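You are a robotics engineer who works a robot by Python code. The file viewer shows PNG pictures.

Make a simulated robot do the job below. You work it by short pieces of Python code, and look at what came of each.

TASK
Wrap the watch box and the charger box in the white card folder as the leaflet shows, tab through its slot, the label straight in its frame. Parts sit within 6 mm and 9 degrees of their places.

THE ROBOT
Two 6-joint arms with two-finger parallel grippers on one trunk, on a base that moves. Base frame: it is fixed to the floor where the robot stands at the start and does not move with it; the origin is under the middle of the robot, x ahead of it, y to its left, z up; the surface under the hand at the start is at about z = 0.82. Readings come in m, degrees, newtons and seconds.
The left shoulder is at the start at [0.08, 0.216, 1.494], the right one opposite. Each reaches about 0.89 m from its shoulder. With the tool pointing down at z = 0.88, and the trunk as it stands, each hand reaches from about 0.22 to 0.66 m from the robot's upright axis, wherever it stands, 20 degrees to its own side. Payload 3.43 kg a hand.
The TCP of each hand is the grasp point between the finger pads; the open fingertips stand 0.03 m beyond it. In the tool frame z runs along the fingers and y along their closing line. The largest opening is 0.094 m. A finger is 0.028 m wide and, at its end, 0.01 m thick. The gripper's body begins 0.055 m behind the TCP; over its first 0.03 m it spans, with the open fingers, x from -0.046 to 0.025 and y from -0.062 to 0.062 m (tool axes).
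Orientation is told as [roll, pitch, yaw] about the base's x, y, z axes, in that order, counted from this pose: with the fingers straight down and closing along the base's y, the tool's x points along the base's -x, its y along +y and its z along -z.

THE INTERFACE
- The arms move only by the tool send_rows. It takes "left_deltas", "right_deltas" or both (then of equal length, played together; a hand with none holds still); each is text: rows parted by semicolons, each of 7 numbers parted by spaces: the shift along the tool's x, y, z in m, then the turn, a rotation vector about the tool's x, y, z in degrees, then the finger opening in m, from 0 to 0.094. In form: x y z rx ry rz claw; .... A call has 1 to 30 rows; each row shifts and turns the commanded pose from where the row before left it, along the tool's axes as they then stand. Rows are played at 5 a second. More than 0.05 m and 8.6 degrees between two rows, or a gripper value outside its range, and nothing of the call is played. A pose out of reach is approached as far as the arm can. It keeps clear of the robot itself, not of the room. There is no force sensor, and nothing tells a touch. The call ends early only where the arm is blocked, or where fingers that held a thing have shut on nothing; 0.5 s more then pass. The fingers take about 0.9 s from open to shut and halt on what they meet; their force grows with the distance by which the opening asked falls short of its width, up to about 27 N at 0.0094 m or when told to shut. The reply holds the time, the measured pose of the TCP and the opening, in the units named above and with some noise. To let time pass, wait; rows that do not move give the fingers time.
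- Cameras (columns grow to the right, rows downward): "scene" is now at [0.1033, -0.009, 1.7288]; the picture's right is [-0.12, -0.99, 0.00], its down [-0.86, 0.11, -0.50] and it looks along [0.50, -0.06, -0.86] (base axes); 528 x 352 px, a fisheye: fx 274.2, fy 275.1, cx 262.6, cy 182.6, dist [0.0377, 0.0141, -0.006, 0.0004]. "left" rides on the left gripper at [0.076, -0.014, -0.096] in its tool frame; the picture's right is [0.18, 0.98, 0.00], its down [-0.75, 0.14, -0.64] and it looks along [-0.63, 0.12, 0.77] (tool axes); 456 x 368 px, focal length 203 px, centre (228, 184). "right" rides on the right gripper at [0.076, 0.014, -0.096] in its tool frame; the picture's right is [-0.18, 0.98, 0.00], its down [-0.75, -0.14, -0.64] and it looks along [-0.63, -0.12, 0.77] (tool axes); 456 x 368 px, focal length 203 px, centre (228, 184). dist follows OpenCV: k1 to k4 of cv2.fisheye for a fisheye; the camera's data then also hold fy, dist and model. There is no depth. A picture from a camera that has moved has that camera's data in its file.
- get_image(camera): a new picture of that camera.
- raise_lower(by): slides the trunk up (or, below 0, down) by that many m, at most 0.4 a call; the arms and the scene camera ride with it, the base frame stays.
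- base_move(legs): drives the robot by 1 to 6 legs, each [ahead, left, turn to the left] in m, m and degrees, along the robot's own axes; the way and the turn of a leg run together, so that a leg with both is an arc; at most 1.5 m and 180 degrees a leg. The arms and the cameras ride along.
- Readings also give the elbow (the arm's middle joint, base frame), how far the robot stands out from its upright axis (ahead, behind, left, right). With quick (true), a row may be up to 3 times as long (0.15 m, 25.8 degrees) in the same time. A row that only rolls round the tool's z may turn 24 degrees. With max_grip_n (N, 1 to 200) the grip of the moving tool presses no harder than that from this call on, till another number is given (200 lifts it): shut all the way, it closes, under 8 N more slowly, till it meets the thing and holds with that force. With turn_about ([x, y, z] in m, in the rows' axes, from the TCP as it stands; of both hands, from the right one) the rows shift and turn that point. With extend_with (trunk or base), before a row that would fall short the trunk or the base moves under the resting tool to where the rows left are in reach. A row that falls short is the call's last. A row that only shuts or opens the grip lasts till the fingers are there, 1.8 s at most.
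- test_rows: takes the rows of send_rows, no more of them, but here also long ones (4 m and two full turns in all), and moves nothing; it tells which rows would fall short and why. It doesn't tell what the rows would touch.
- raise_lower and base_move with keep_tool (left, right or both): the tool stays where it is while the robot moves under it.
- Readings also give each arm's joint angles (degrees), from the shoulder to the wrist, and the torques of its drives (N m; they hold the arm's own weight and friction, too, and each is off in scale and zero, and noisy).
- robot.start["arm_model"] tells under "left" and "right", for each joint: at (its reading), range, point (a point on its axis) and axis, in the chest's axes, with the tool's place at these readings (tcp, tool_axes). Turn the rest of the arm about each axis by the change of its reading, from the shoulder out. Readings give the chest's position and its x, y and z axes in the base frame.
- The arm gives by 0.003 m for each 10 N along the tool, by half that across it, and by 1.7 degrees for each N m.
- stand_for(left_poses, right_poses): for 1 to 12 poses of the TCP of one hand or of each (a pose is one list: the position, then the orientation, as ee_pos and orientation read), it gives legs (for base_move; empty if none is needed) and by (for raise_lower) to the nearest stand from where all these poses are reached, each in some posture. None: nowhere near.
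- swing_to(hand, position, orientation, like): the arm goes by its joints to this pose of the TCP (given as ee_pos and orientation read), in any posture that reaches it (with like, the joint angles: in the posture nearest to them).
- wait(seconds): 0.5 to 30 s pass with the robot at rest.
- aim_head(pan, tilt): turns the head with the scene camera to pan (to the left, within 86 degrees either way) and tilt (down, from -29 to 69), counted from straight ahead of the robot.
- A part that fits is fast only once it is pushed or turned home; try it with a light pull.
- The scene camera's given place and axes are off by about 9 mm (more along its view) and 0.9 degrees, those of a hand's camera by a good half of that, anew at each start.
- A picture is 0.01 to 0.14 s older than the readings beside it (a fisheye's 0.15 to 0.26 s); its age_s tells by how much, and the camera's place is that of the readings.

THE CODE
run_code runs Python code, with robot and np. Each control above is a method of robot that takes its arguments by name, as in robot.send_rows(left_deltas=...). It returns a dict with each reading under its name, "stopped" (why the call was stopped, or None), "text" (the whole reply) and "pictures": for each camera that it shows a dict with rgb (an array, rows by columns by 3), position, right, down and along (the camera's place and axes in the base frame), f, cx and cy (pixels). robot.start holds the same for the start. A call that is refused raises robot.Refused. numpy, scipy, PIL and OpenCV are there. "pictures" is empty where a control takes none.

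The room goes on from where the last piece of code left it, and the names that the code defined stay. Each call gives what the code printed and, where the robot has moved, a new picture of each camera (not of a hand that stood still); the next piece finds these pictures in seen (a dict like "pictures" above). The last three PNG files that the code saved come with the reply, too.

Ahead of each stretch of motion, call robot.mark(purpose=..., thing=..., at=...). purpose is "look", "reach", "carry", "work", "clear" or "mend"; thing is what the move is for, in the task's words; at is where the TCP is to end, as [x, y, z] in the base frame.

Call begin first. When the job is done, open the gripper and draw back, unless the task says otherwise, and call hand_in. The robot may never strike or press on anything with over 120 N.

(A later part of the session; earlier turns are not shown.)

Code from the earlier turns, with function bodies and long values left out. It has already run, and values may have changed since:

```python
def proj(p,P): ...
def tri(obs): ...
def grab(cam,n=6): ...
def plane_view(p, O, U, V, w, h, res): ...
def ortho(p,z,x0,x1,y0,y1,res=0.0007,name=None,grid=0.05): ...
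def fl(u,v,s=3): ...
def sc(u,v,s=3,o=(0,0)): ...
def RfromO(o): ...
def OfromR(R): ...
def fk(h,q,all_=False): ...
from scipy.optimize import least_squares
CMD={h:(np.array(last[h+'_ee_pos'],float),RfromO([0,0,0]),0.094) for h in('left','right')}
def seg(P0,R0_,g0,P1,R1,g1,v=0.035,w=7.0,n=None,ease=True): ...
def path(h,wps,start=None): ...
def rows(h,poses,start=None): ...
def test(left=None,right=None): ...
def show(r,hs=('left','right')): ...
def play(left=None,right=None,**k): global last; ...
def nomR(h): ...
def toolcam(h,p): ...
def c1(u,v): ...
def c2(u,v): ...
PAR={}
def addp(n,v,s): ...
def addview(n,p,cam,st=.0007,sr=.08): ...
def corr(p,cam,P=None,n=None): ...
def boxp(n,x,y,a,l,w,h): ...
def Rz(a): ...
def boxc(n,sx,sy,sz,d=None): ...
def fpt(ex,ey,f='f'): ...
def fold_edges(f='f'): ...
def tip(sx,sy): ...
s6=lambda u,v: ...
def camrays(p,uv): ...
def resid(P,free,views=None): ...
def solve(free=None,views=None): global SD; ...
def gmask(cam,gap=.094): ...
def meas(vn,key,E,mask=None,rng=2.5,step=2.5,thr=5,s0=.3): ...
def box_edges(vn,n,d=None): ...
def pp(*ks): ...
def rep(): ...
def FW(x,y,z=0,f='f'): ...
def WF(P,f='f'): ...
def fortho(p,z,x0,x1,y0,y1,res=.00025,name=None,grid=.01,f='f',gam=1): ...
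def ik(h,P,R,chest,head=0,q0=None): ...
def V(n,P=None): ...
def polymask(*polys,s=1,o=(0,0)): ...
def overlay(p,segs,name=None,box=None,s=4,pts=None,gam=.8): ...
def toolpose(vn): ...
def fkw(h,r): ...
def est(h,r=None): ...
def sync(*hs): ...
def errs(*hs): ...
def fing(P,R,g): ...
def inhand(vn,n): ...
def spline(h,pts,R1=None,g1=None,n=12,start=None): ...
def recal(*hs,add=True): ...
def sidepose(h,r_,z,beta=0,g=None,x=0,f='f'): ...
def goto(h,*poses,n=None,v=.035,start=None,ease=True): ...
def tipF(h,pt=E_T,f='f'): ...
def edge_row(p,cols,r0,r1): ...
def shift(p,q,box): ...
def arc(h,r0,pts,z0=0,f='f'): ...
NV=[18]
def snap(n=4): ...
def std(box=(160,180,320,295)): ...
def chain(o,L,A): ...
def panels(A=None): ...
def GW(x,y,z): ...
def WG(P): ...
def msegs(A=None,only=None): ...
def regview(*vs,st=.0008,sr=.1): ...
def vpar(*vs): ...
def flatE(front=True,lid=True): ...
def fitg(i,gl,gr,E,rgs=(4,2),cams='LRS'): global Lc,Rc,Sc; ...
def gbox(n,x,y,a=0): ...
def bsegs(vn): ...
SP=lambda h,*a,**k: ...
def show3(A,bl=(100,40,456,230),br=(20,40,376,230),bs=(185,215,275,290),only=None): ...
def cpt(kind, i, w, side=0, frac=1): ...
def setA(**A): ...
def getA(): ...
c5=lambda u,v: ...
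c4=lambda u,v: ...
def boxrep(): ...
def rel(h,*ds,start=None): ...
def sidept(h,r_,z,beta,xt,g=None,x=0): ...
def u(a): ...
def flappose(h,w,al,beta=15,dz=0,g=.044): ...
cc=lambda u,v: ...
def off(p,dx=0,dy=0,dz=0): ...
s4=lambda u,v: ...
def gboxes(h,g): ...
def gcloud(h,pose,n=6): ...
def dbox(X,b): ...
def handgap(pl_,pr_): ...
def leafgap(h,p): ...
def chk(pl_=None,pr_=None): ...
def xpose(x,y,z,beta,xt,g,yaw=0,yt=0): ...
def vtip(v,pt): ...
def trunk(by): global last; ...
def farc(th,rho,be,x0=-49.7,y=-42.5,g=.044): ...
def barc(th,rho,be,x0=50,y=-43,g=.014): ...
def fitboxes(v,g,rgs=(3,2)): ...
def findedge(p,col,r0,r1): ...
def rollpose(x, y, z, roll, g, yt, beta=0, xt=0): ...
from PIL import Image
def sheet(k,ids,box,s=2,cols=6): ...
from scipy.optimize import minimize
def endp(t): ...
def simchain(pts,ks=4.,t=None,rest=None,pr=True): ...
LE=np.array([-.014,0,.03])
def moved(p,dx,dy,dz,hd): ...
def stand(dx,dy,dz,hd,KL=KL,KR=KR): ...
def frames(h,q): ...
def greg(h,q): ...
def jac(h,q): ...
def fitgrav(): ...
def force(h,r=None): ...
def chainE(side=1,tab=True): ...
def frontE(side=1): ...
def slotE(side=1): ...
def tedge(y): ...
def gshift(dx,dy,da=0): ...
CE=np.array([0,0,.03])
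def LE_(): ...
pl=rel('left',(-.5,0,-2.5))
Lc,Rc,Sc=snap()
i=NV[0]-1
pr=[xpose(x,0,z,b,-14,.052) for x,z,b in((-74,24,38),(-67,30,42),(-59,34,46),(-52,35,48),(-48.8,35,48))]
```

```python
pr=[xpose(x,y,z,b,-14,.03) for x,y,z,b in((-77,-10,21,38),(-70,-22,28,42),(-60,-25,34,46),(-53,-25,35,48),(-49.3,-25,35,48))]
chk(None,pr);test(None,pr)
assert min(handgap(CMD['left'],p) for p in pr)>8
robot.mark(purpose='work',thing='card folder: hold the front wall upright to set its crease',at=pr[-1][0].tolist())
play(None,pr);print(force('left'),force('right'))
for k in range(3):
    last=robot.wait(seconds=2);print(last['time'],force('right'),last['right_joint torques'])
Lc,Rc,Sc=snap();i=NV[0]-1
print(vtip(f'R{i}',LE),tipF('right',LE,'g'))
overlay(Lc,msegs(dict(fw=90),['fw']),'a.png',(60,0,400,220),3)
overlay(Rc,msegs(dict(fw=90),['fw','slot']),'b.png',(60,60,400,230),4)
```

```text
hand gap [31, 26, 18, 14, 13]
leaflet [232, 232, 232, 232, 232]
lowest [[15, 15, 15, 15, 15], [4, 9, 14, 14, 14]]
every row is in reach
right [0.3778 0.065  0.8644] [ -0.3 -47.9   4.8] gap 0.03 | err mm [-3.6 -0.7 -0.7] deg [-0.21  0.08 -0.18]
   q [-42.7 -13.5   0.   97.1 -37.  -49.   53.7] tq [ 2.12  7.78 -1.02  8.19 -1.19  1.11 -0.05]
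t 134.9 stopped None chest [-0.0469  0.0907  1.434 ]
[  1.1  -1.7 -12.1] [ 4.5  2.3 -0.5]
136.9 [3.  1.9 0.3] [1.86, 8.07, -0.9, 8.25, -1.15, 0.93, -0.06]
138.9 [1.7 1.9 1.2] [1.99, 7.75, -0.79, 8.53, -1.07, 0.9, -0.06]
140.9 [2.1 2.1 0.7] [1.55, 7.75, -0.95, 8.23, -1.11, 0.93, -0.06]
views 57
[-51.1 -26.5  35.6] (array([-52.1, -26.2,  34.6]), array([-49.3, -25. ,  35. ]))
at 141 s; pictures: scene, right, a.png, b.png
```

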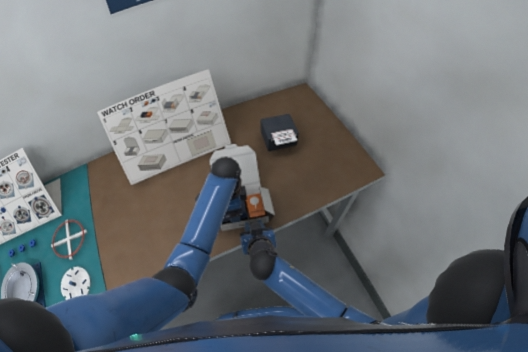

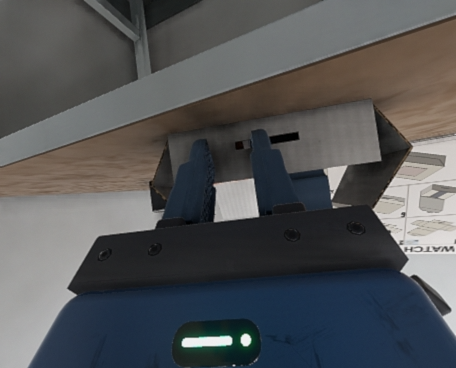

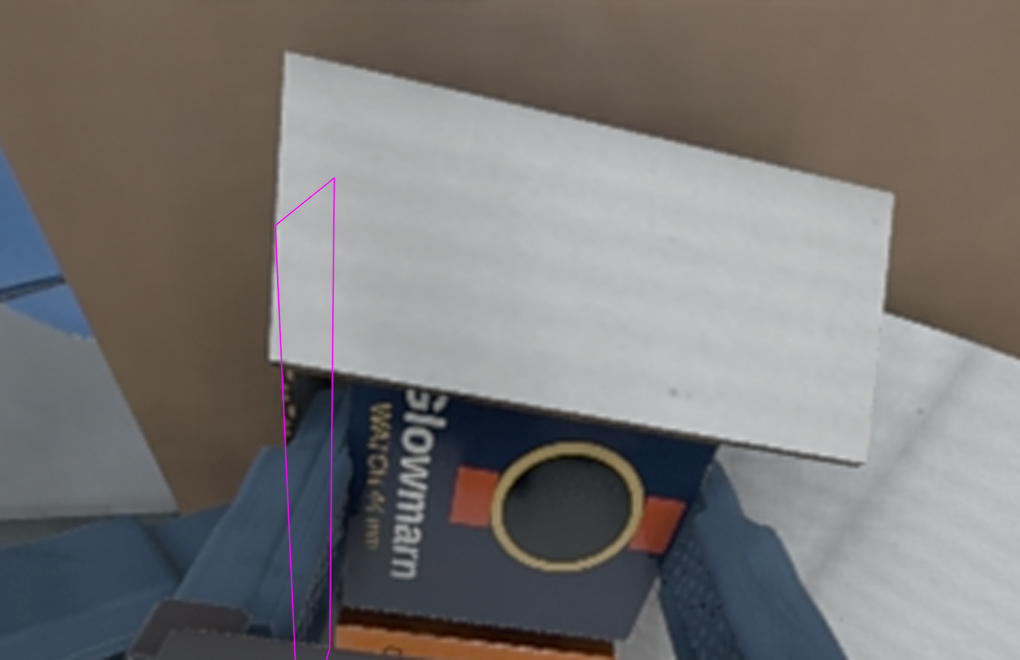

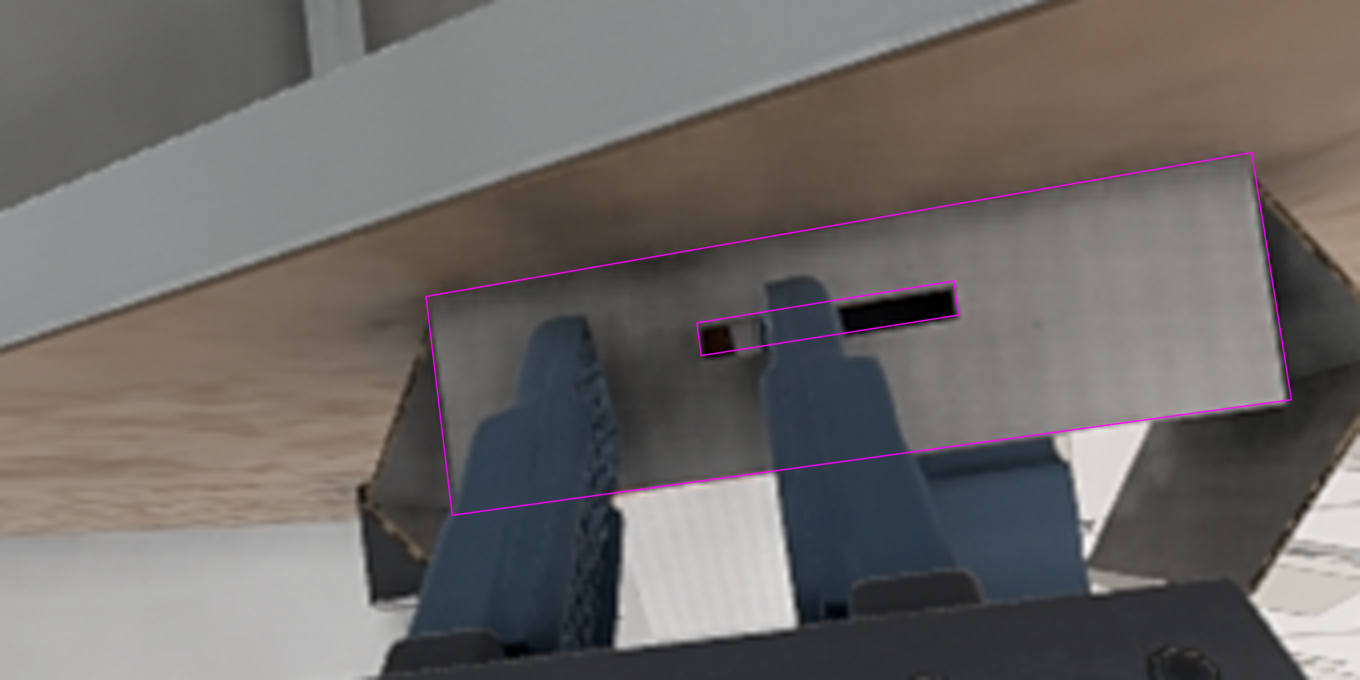

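```python
pr=[xpose(x,y,z,48,-14,.03) for x,y,z in((-55,-24,34),(-63,-14,29),(-66,0,25),(-66,7,24.5),(-66,7,24.5))]
assert min(handgap(CMD['left'],p) for p in pr)>8;test(None,pr)
robot.mark(purpose='clear',thing='card folder: let the front wall go, stand by in front of it',at=pr[-1][0].tolist())
play(None,pr);print(force('left'),force('right'));Lc,Rc,Sc=snap();i=NV[0]-1
print(vtip(f'R{i}',LE),tipF('right',LE,'g'))
overlay(Lc,sum([msegs(dict(fw=a),['fw']) for a in(60,70,80)],[]),'a.png',(60,0,400,220),4)
overlay(Rc,msegs(dict(fw=70),['fw','slot']),'b.png',(60,60,400,230),4)
```

```text
every row is in reach
right [0.3626 0.0979 0.8539] [ -0.3 -48.    4.8] gap 0.0298 | err mm [ 0.5  1.7 -0.7] deg [-0.2  -0.02 -0.18]
   q [-50.3 -11.3   0.   93.2 -42.  -52.5  62.8] tq [ 0.65  6.67 -0.78  7.5  -0.56  0.67 -0.1 ]
t 142.0 stopped None chest [-0.0461  0.0913  1.4346]
[  2.4  -1.9 -13.1] [-3.1  2.6  0.4]
views 58
[-66.1   7.9  24. ] (array([-65.9,   8.2,  23.9]), array([-66. ,   7. ,  24.5]))
at 142 s; pictures: scene, right, a.png, b.png
```

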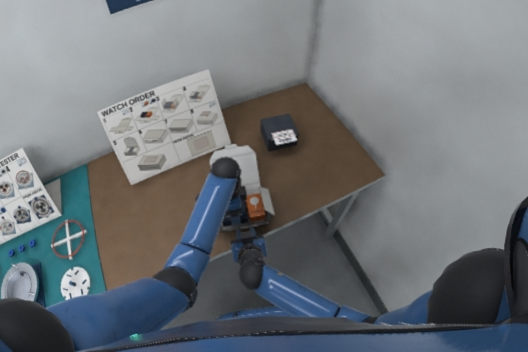

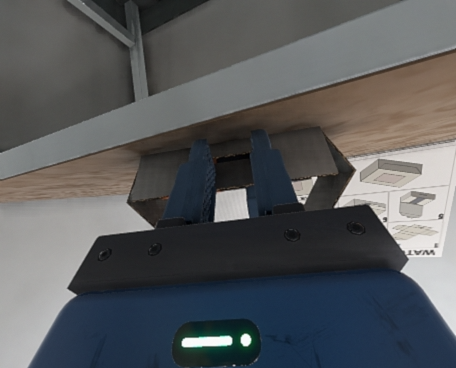

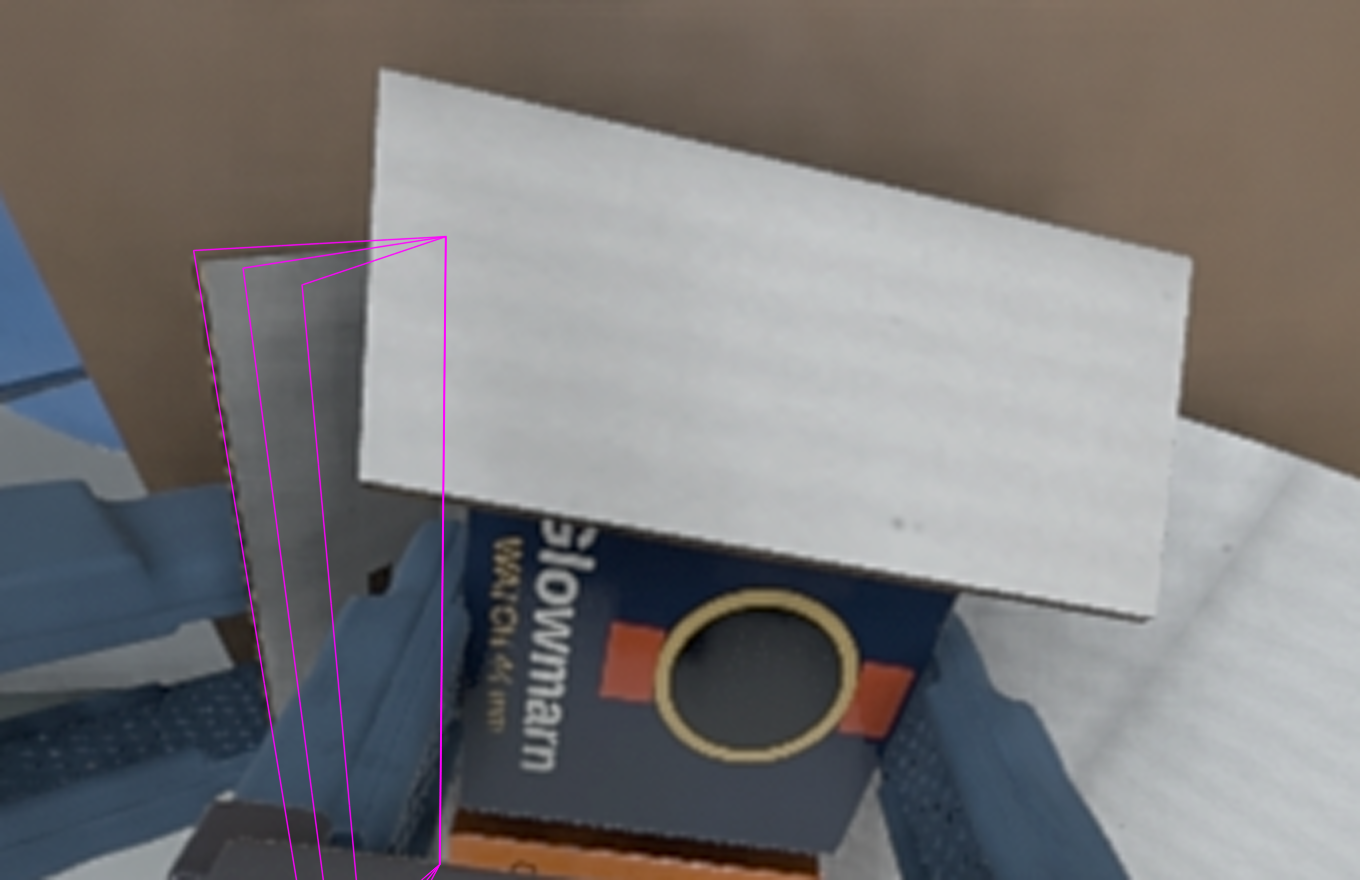

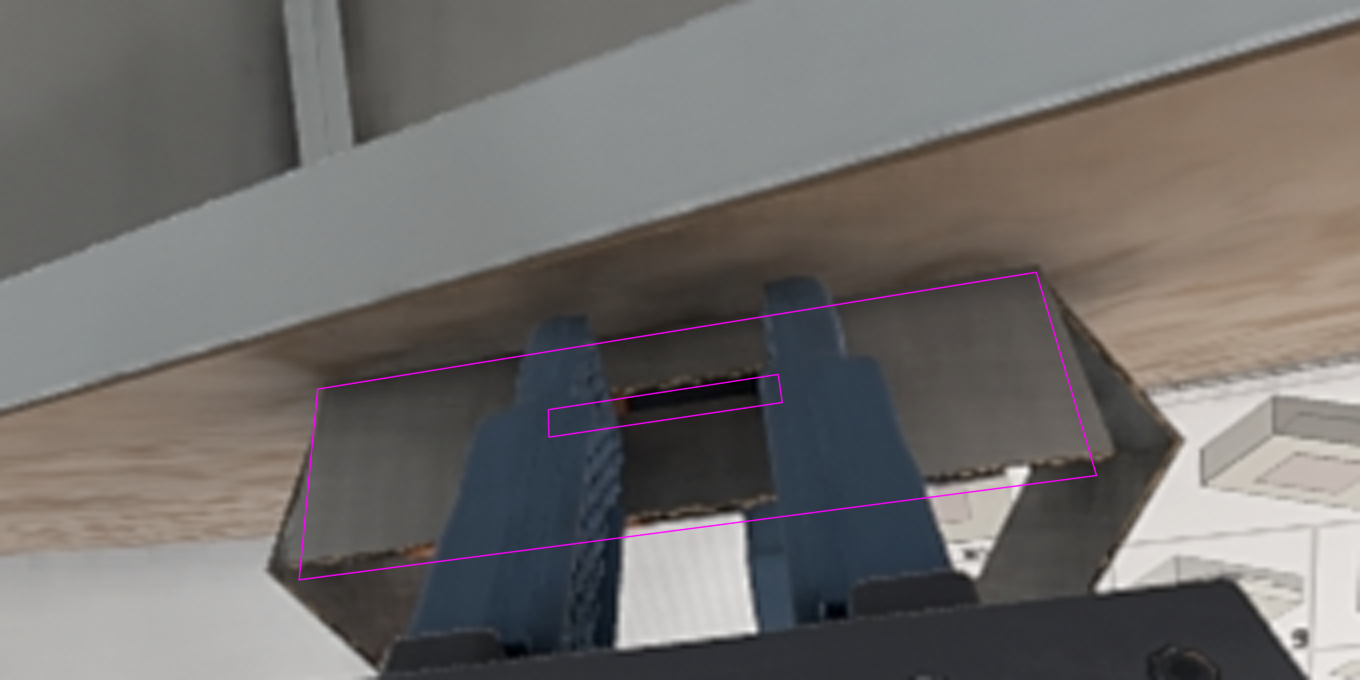

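```python
def simside(path_,mu,rw=60,rf=64,T=2.2,dt=.1,k=105.,pr=True):
    # path_: list of (bw,lid) deg per dt ; k in N mm/rad
    t=np.radians([rw,rf]);r=t.copy();prev=None;out=[]
    tip=lambda t:np.array([41.7,77.5+44*np.cos(t[0])+50.6*np.cos(t.sum()),.8+44*np.sin(t[0])+50.6*np.sin(t.sum())])
    def loc(t,b,l):
        h=np.array([51.5,.8])+46.8*u(b);p=tip(t);d=p[[0,2]]-h;return np.array([d@u(b+l),p[1],d@u(b+l+90)-1.6])
    N=0
    for b,l in path_:
        if prev is None: prev=loc(t,b,l)
        for it in range(12):
            def En(x):
                q=loc(x,b,l);return .5*k*((x-r)**2).sum()+.5*20*min(q[2],0)**2+mu*N*np.sqrt(((q-prev)[:2]**2).sum()+1e-3)
            x=minimize(En,t,method='BFGS').x;N=.4*N+.6*min(20*max(-loc(x,b,l)[2],0),30)
        t=x;prev=loc(t,b,l);r=r+np.maximum(.68*t-r,0)*dt/T;out.append([b,l,*np.degrees(t),*np.degrees(r),N])
    return np.array(out)
def lidpath(K,n): K=np.array(K,float);s=np.linspace(0,len(K)-1,n);return np.c_[[np.interp(s,range(len(K)),K[:,j]) for j in(0,1)]].T
np.set_printoptions(precision=1,suppress=True,linewidth=150)
for K in([(62,58),(72,66),(80,74),(86,82),(90,90)],[(50,70),(55,85),(62,97),(74,100),(90,90)]):
  for mu in(.3,.5,.7):
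    o=simside(lidpath(K,30),mu);print(K[0],mu);print(o[[6,10,14,18,22,26,29]].T[[2,3,6]],o[-1,4:6])
np.set_printoptions(precision=4)
```

```text
(62, 58) 0.3
[[52.9 63.5 73.5 77.9 80.8 82.4 83.4]
 [87.  93.4 93.3 93.9 94.3 94.7 94.8]
 [ 2.8  1.9  1.5  1.3  1.2  1.1  1.1]] [60.  64.1]
(62, 58) 0.5
[[ 49.3  45.8  47.8  59.8  69.1  72.7  74.8]
 [ 87.8 100.9 107.5 106.2 103.3 102.5 102. ]
 [  4.5   4.    3.    1.9   1.5   1.3   1.3]] [60.  68.2]
(62, 58) 0.7
[[ 48.3  42.5  40.8  41.4  43.9  47.3  51.7]
 [ 87.7 101.5 109.5 113.8 116.  116.7 116. ]
 [  7.9   5.6   4.2   3.3   2.6   2.2   1.9]] [60.  72.2]
(50, 70) 0.3
[[53.8 63.3 74.6 80.6 84.  85.7 86.2]
 [81.5 92.3 93.7 93.6 93.7 92.4 92.3]
 [ 2.2  1.7  1.4  1.2  1.1  1.   1. ]] [60. 64.]
(50, 70) 0.5
[[ 51.8  46.1  48.9  68.7  76.6  81.2  82.9]
 [ 81.8  99.5 108.4 102.8  99.9  96.4  95.3]
 [  3.3   3.5   2.6   1.6   1.3   1.1   1. ]] [60.  66.9]
(50, 70) 0.7
[[ 51.2  43.4  40.9  44.8  55.6  68.1  73.6]
 [ 81.7 100.1 110.8 114.9 113.5 106.5 102.9]
 [  5.3   4.7   3.7   2.7   1.9   1.4   1.2]] [60.  70.3]
at 142 s; pictures: none, as the robot has not moved
```

```python
def lidpose(b,l,roll,bite=20,y=42,g=.03,ff=0,dn=0):
    h=np.array([51.5,.8])+46.8*u(b);c=h+104*u(b+l);a=b+l+ff;e=c+29*u(a)+(.8-dn)*u(a-90)
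    p=e-bite*u(max(a,90+roll));return rollpose(p[0],y,p[1],roll,g,-(g*500+10))
p0=rel('left',(0,-.5,4),(0,-.3,2.8),(0,0,0,.094),(0,0,12),(0,0,20))
t=off(lidpose(35.5,12,25),8,0,-1)
p1=spline('left',[rollpose(25,34,115,10,.03,0)[0],off(t,-70,0,45)[0],off(t,0,0,36)[0],t[0]],t[1],.03,n=11,start=p0[-1])+[t]
pl=p0+p1
print([WG(p[0]+p[1]@[0,-.025,.03]).round().tolist() for p in p1])
p2=[lidpose(b,l,r) for b,l,r in((37,14,25),(42,19,25),(49,26,25),(56,34,26),(62,42,27),(66,49,27),(68,53,27),(68,53,27))]
chk(pl+p2);test(pl+p2)
```

```text
[[-23.0, 28.0, 69.0], [-17.0, 31.0, 86.0], [-6.0, 33.0, 107.0], [16.0, 36.0, 127.0], [51.0, 39.0, 142.0], [95.0, 41.0, 151.0], [140.0, 42.0, 155.0], [178.0, 42.0, 153.0], [195.0, 42.0, 141.0], [199.0, 42.0, 124.0], [196.0, 42.0, 106.0], [196.0, 42.0, 106.0]]
hand gap [20, 20, 8, 12, 27, 62, 78, 98, 124, 161, 196, 231, 259, 266, 259, 246, 246, 236, 223, 200, 173, 145, 122, 109, 109]
leaflet [233, 234, 222, 225, 228, 258, 258, 255, 247, 226, 195, 161, 130, 111, 101, 96, 96, 112, 138, 174, 211, 241, 260, 268, 268]
lowest [[19, 22, 22, 34, 54, 69, 86, 107, 127, 142, 151, 155, 153, 141, 124, 106, 106, 114, 130, 146, 155, 154, 147, 141, 141], [4, 4, 4, 4, 4, 4, 4, 4, 4, 4, 4, 4, 4, 4, 4, 4, 4, 4, 4, 4, 4, 4, 4, 4, 4]]
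every row is in reach
at 142 s; pictures: scene
```

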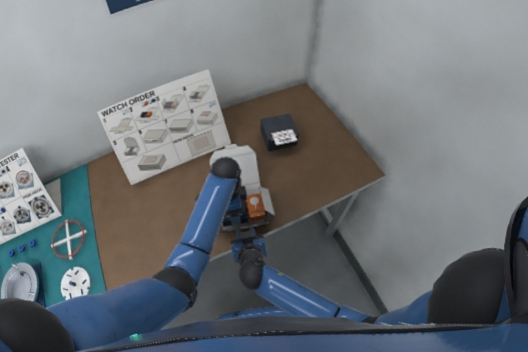

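```python
p0=rel('left',(0,0,0,.088),(1,0,12),(1,0,26))
p1=spline('left',[rollpose(25,34,115,10,.03,0)[0],off(t,-70,0,45)[0],off(t,0,0,36)[0],t[0]],t[1],.03,n=11,start=p0[-1])+[t]
pl=p0+p1
robot.mark(purpose='reach',thing='card folder: get behind the lid',at=t[0].tolist())
play(pl);print(force('left'),force('right'));recal('left','right');Lc,Rc,Sc=snap();i=NV[0]-1
FO=lambda g:np.array([0,-(g/2+.01),.03])
print(vtip(f'L{i}',FO(.03)),tipF('left',FO(.03),'g'),vtip(f'R{i}',LE),tipF('right',LE,'g'))
setA(fw=61.5,rf=69)
overlay(Lc,msegs({})+bsegs(f'L{i}'),'a.png',(0,0,400,260),4)
overlay(Rc,msegs({}),'b.png',(60,60,400,230),4)
overlay(Sc,msegs({})+bsegs(f'S{i}'),'c.png',(200,170,290,250),10)
```

```text
left [0.6633 0.1568 0.9647] [ 25.1  -0.1 -85.3] gap 0.0308 | err mm [1.  0.5 0.1] deg [-0.09 -0.11 -0.06]
   q [-15.8  35.7   0.   58.7  -9.  -70.9 -68. ] tq [ 0.7  19.27  0.27  8.11 -0.27  0.7  -0.07]
t 145.7 stopped None chest [-0.0448  0.0901  1.4345]
[-0.2  0.1  0.8] [-3.9  2.4  1.5]
left recal [ 0.   0.1 -0.1] [-0.04 -0.02 -0.01] act-cmd mm [[-0.2, 0.3, -0.4], [0.2, -0.1, 0.1], [0.0, 0.2, -0.2]]
right recal [-0.  -0.1 -0.6] [-0.08  0.03 -0.03] act-cmd mm [[0.3, 0.1, 0.1], [-0.2, 0.0, 0.8], [-0.1, -0.2, -0.9]]
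views 59
[196.2  41.7 106.2] (array([196.6,  42.2, 106.1]), array([196.5,  42. , 106.3])) [-66.3   7.4  23.3] (array([-66.1,   6.7,  22.9]), array([-66. ,   6.9,  23.9]))
at 146 s; pictures: scene, left, a.png, b.png, c.png
```

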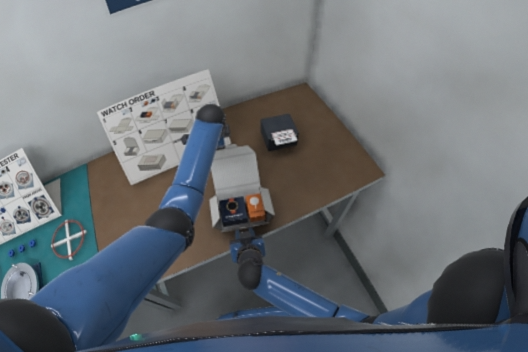

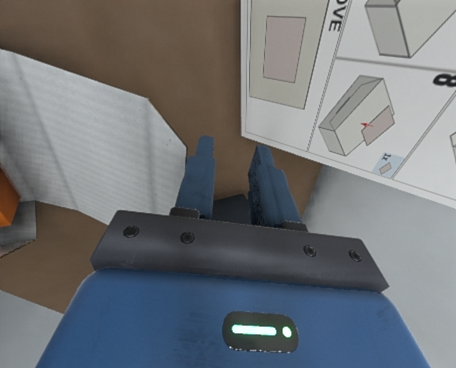

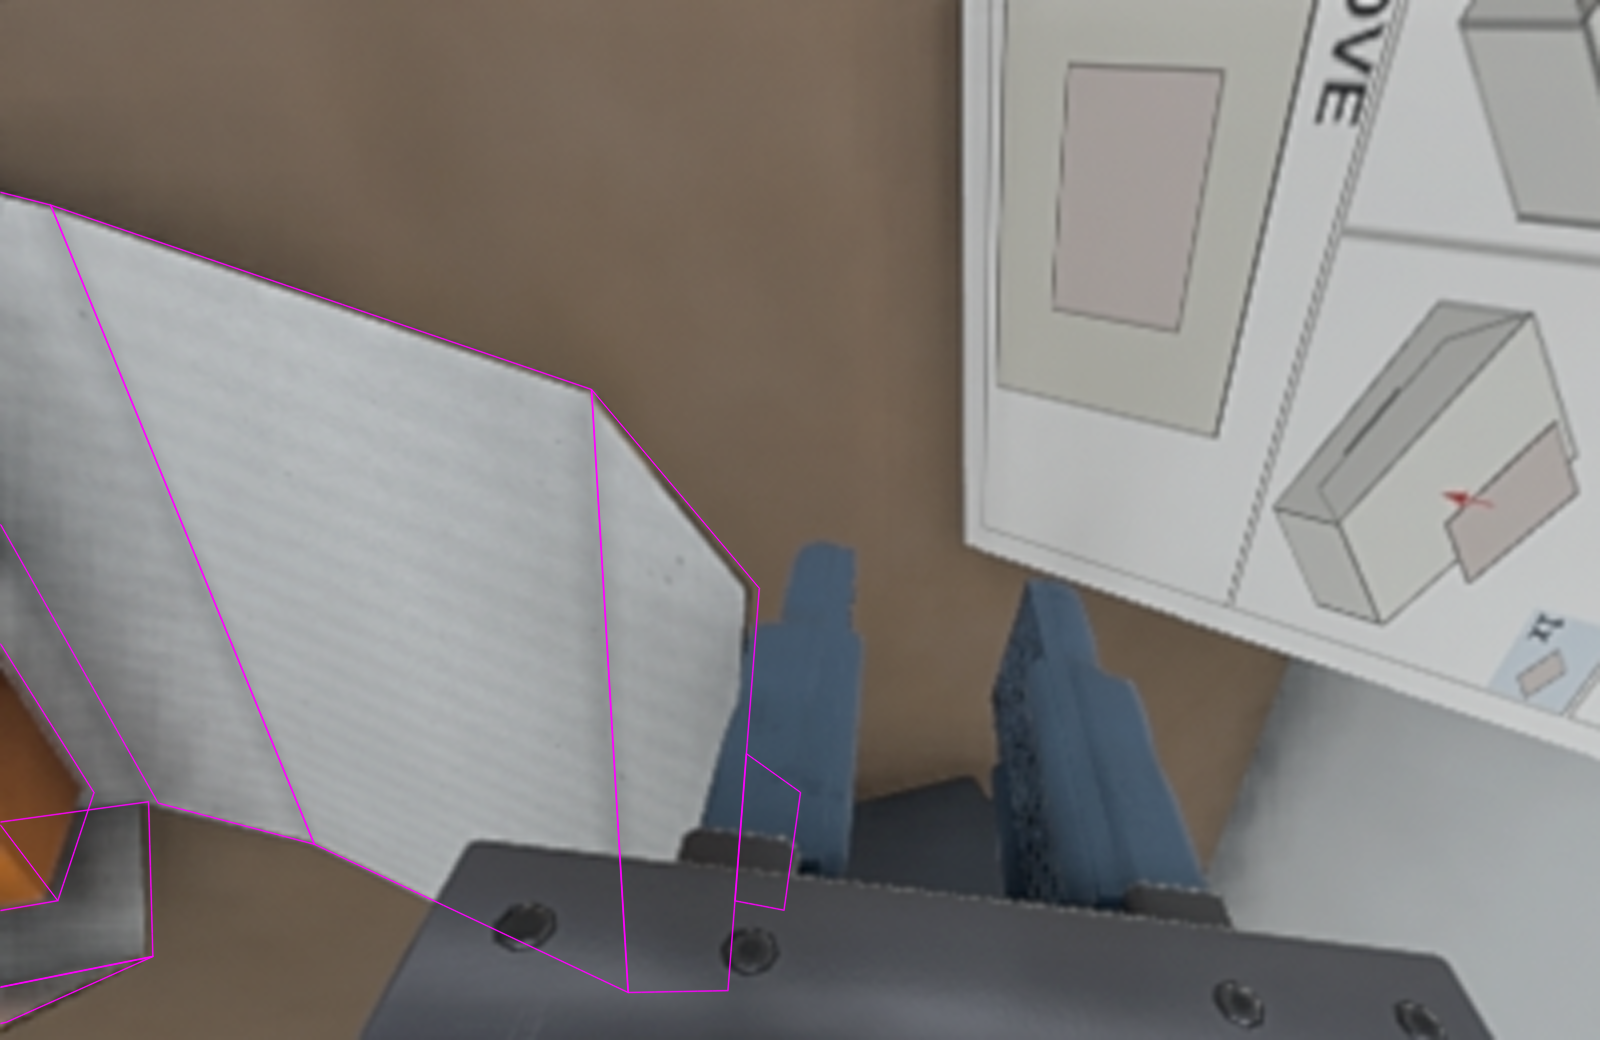

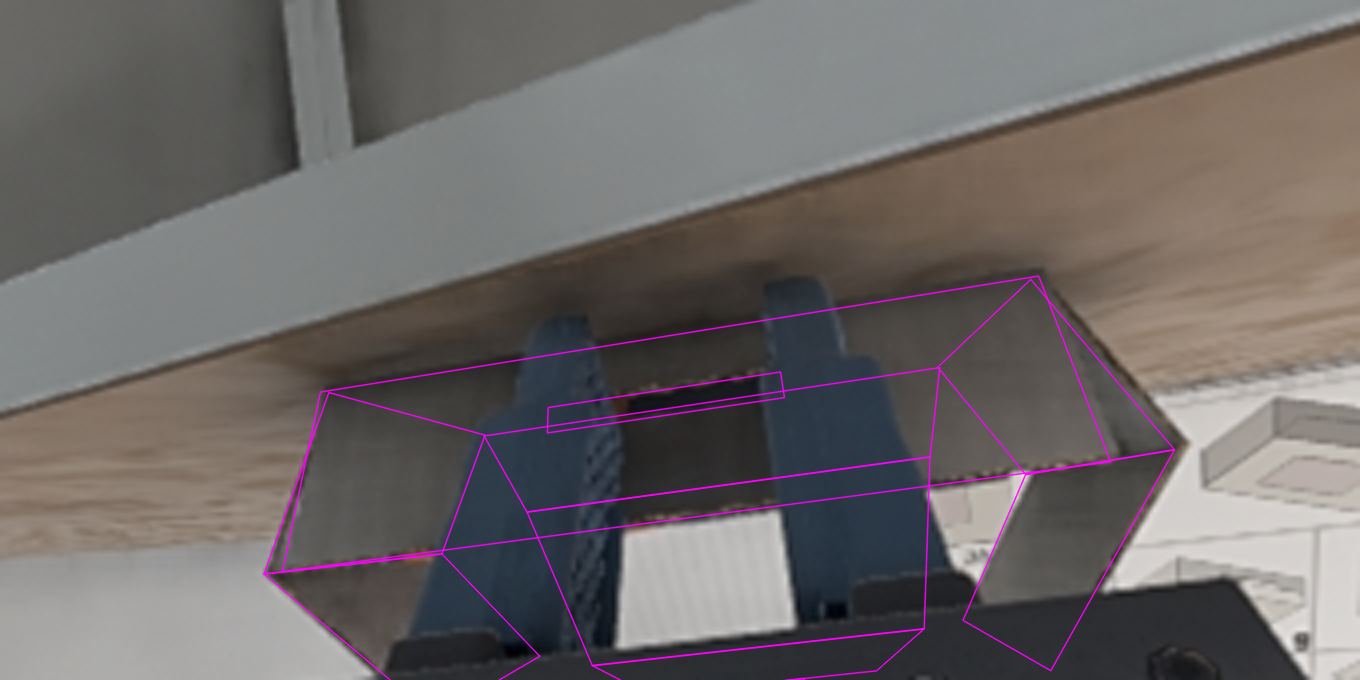

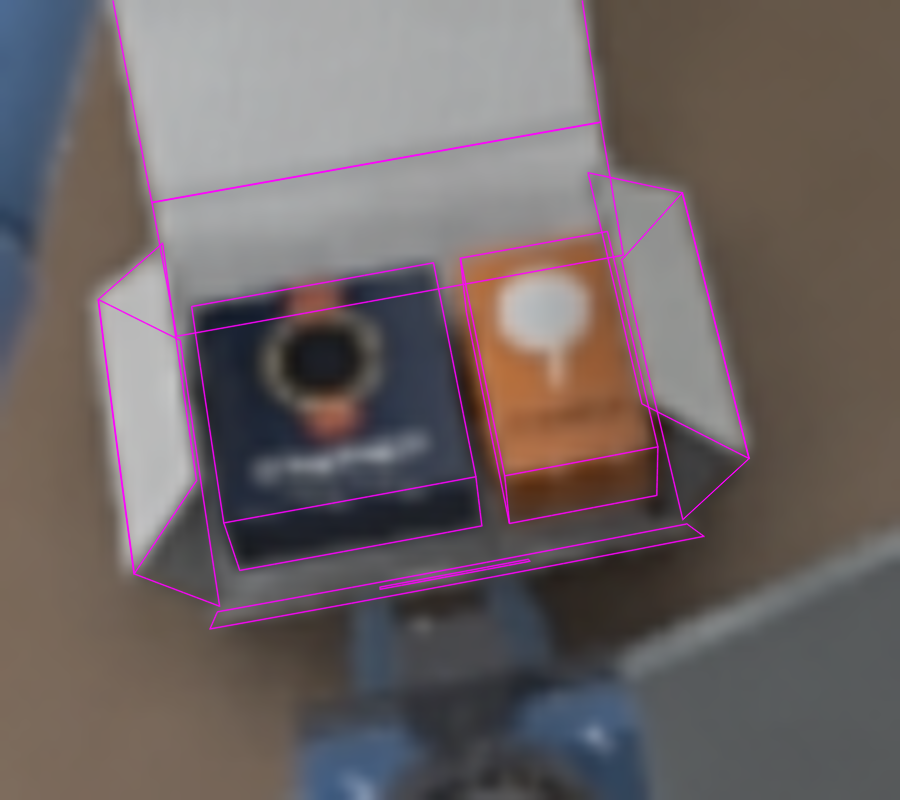

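```python
robot.mark(purpose='work',thing='card folder: fold the lid down over the side flaps',at=lidpose(90,90,0)[0].tolist())
play(p2);print(force('left'),force('right'));Lc,Rc,Sc=snap();i=NV[0]-1
print(vtip(f'L{i}',FO(.03)),tipF('left',FO(.03),'g'),vtip(f'R{i}',LE))
setA(bw=68,lid=53,ff=3)
def look3(A={},only=None,bl=(0,0,456,230),br=(60,60,400,230)):
    overlay(Lc,msegs(A,only),'a.png',bl,4);overlay(Rc,msegs(A,only),'b.png',br,4)
look3()
```

```text
left [0.4769 0.1391 0.9987] [ 27.   -0.3 -85.4] gap 0.0304 | err mm [ 0.3 -1.7 -1.3] deg [-0.3  -0.02 -0.16]
   q [-26.    7.6   0.  107.5 -13.2 -91.4 -62.1] tq [ 0.45 10.93  0.33  6.84 -0.25  0.27 -0.14]
t 147.6 stopped None chest [-0.0445  0.0901  1.4345]
[-1.4  0.2 -1. ] [-5.   2.3  2.6]
views 60
[ 10.9  41.6 139.8] (array([ 11.3,  41. , 140.1]), array([ 11.5,  42. , 141.5])) [-66.3   7.3  23.2]
at 148 s; pictures: scene, left, a.png, b.png
```

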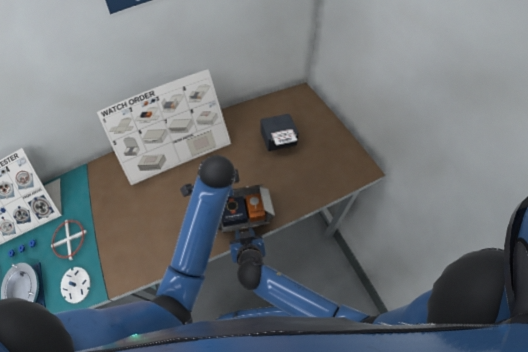

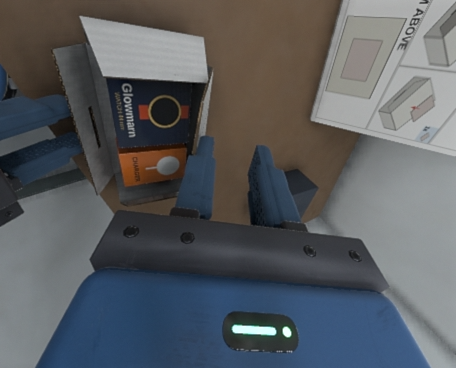

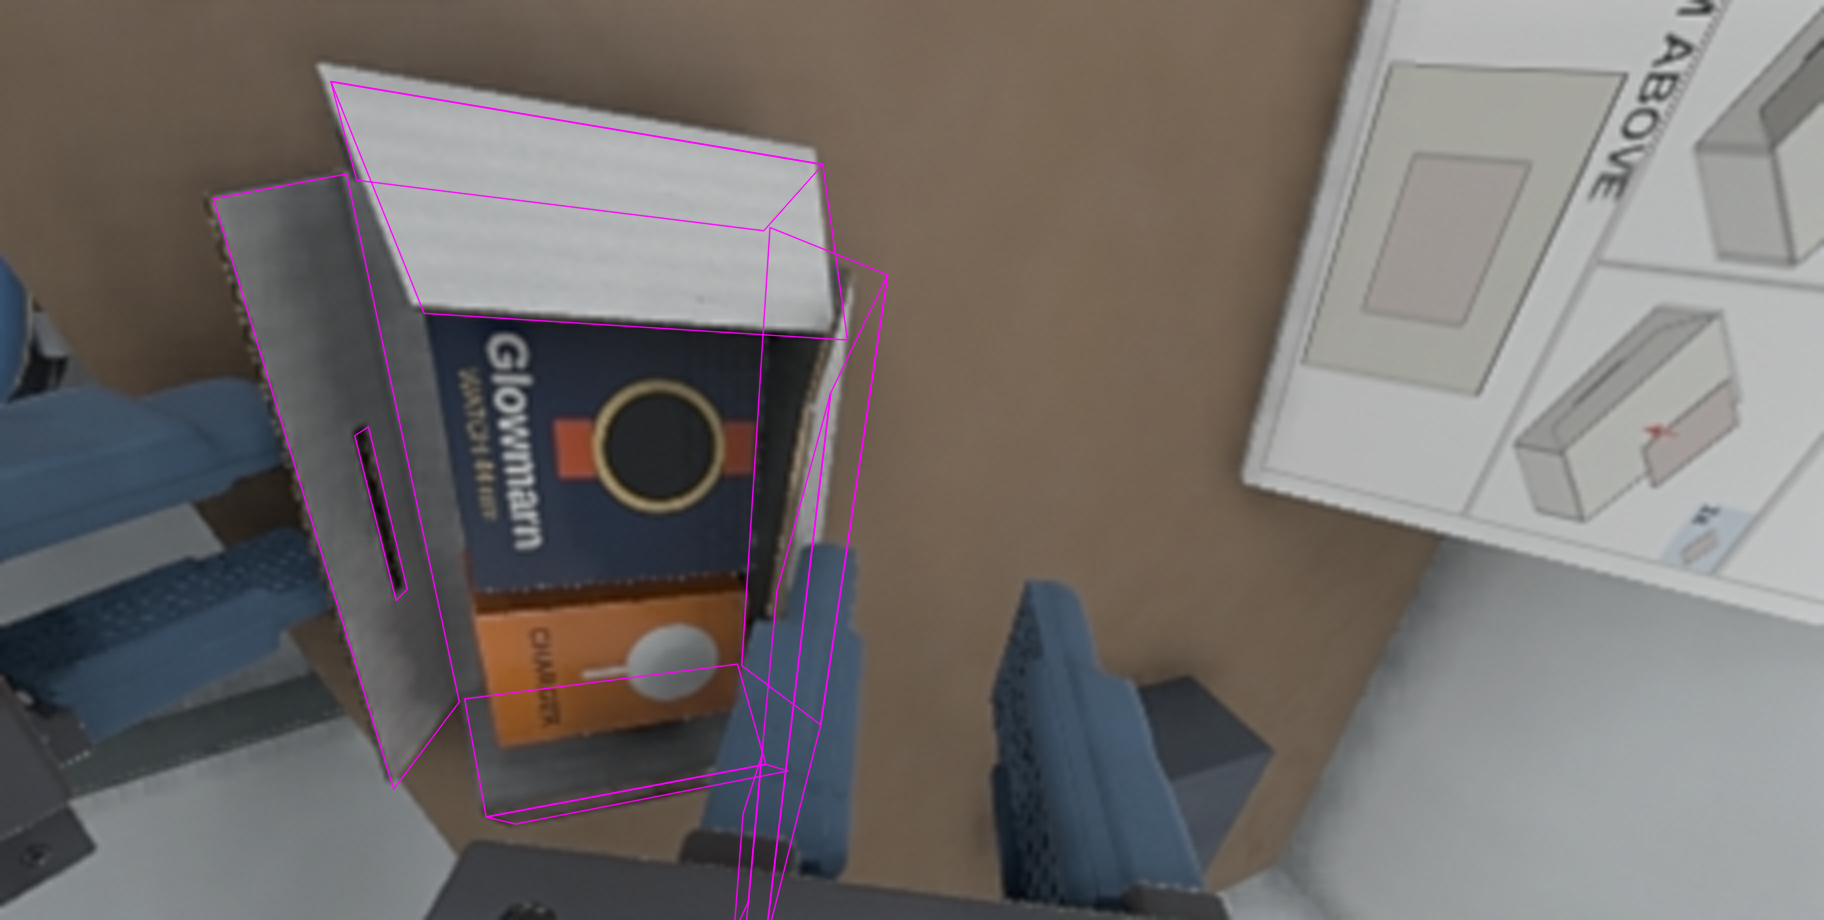

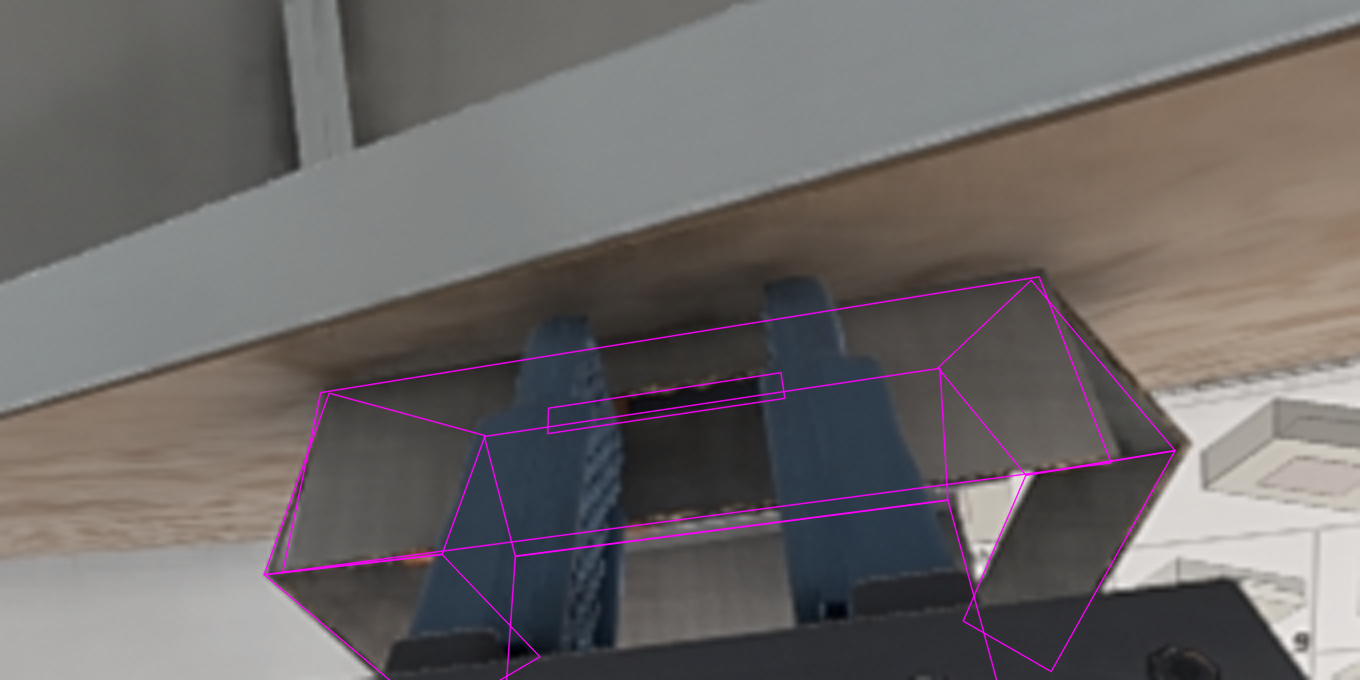

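```python
def fitpts(obs,free,pri={}):
    def F(x):
        P=dict(PAR);P.update({k:v for k,v in zip(free,x)})
        return np.r_[np.concatenate([proj(v,f(P))-np.array(uv) for v,f,uv in obs]),[(P[k]-a)/s for k,(a,s) in pri.items()]]
    o=least_squares(F,[PAR[k] for k in free],x_scale=.01);PAR.update(zip(free,o.x));print(o.fun.round(1),getA())
px=lambda a,b,s=4,o=(0,0):((a+.5)/s-.5+o[0],(b+.5)/s-.5+o[1])
fitpts([(Lc,cpt('b',0,78.5),px(852,275)),(Lc,cpt('b',1,78.5),px(808,410)),(Lc,cpt('b',2,56.4),px(770,612))],['A_bw','A_lid','A_ff'],{'A_ff':(.03,.03)})
print(WG(cpt('b',1,42,-1)(PAR)),WG(cpt('b',2,42,-1)(PAR)))
Image.fromarray(np.hstack([overlay(Lc,s,None,(170,40,250,200),8) for s in([],msegs({},['bw','lid','ff']))])).save('a.png')
regview('L60');gbox('U',.5,28.5);gbox('K',.3,-46)
for rg in(3,2):
    meas('L60','g',[(cpt('f',0,78,0),cpt('f',0,40,0))]+frontE()[1:]+slotE(),gmask('left',.03),rg);solve(['A_fw']+vpar('L60'),['L60'])
overlay(V('L60'),msegs({},['fw','slot'])+bsegs('L60'),'b.png',(40,20,230,210),7);print(getA())
```

```text
[ 0.1 -0.4  0.4 -1.4 -0.3  1.  -0.1] {'lw': 60.0, 'lf': 62.5, 'rw': 62.0, 'rf': 69.0, 'fw': 61.5, 'bw': 81.8, 'lid': 35.7, 'ff': 1.5, 'tab': 0.0}
[ 10.4634  42.     139.186 ] [ -3.6003  42.     164.5604]
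cost 15.9 n 75
cost 15.4 n 72
{'lw': 60.0, 'lf': 62.5, 'rw': 62.0, 'rf': 69.0, 'fw': 63.3, 'bw': 81.8, 'lid': 35.7, 'ff': 1.5, 'tab': 0.0}
at 148 s; pictures: a.png, b.png
```

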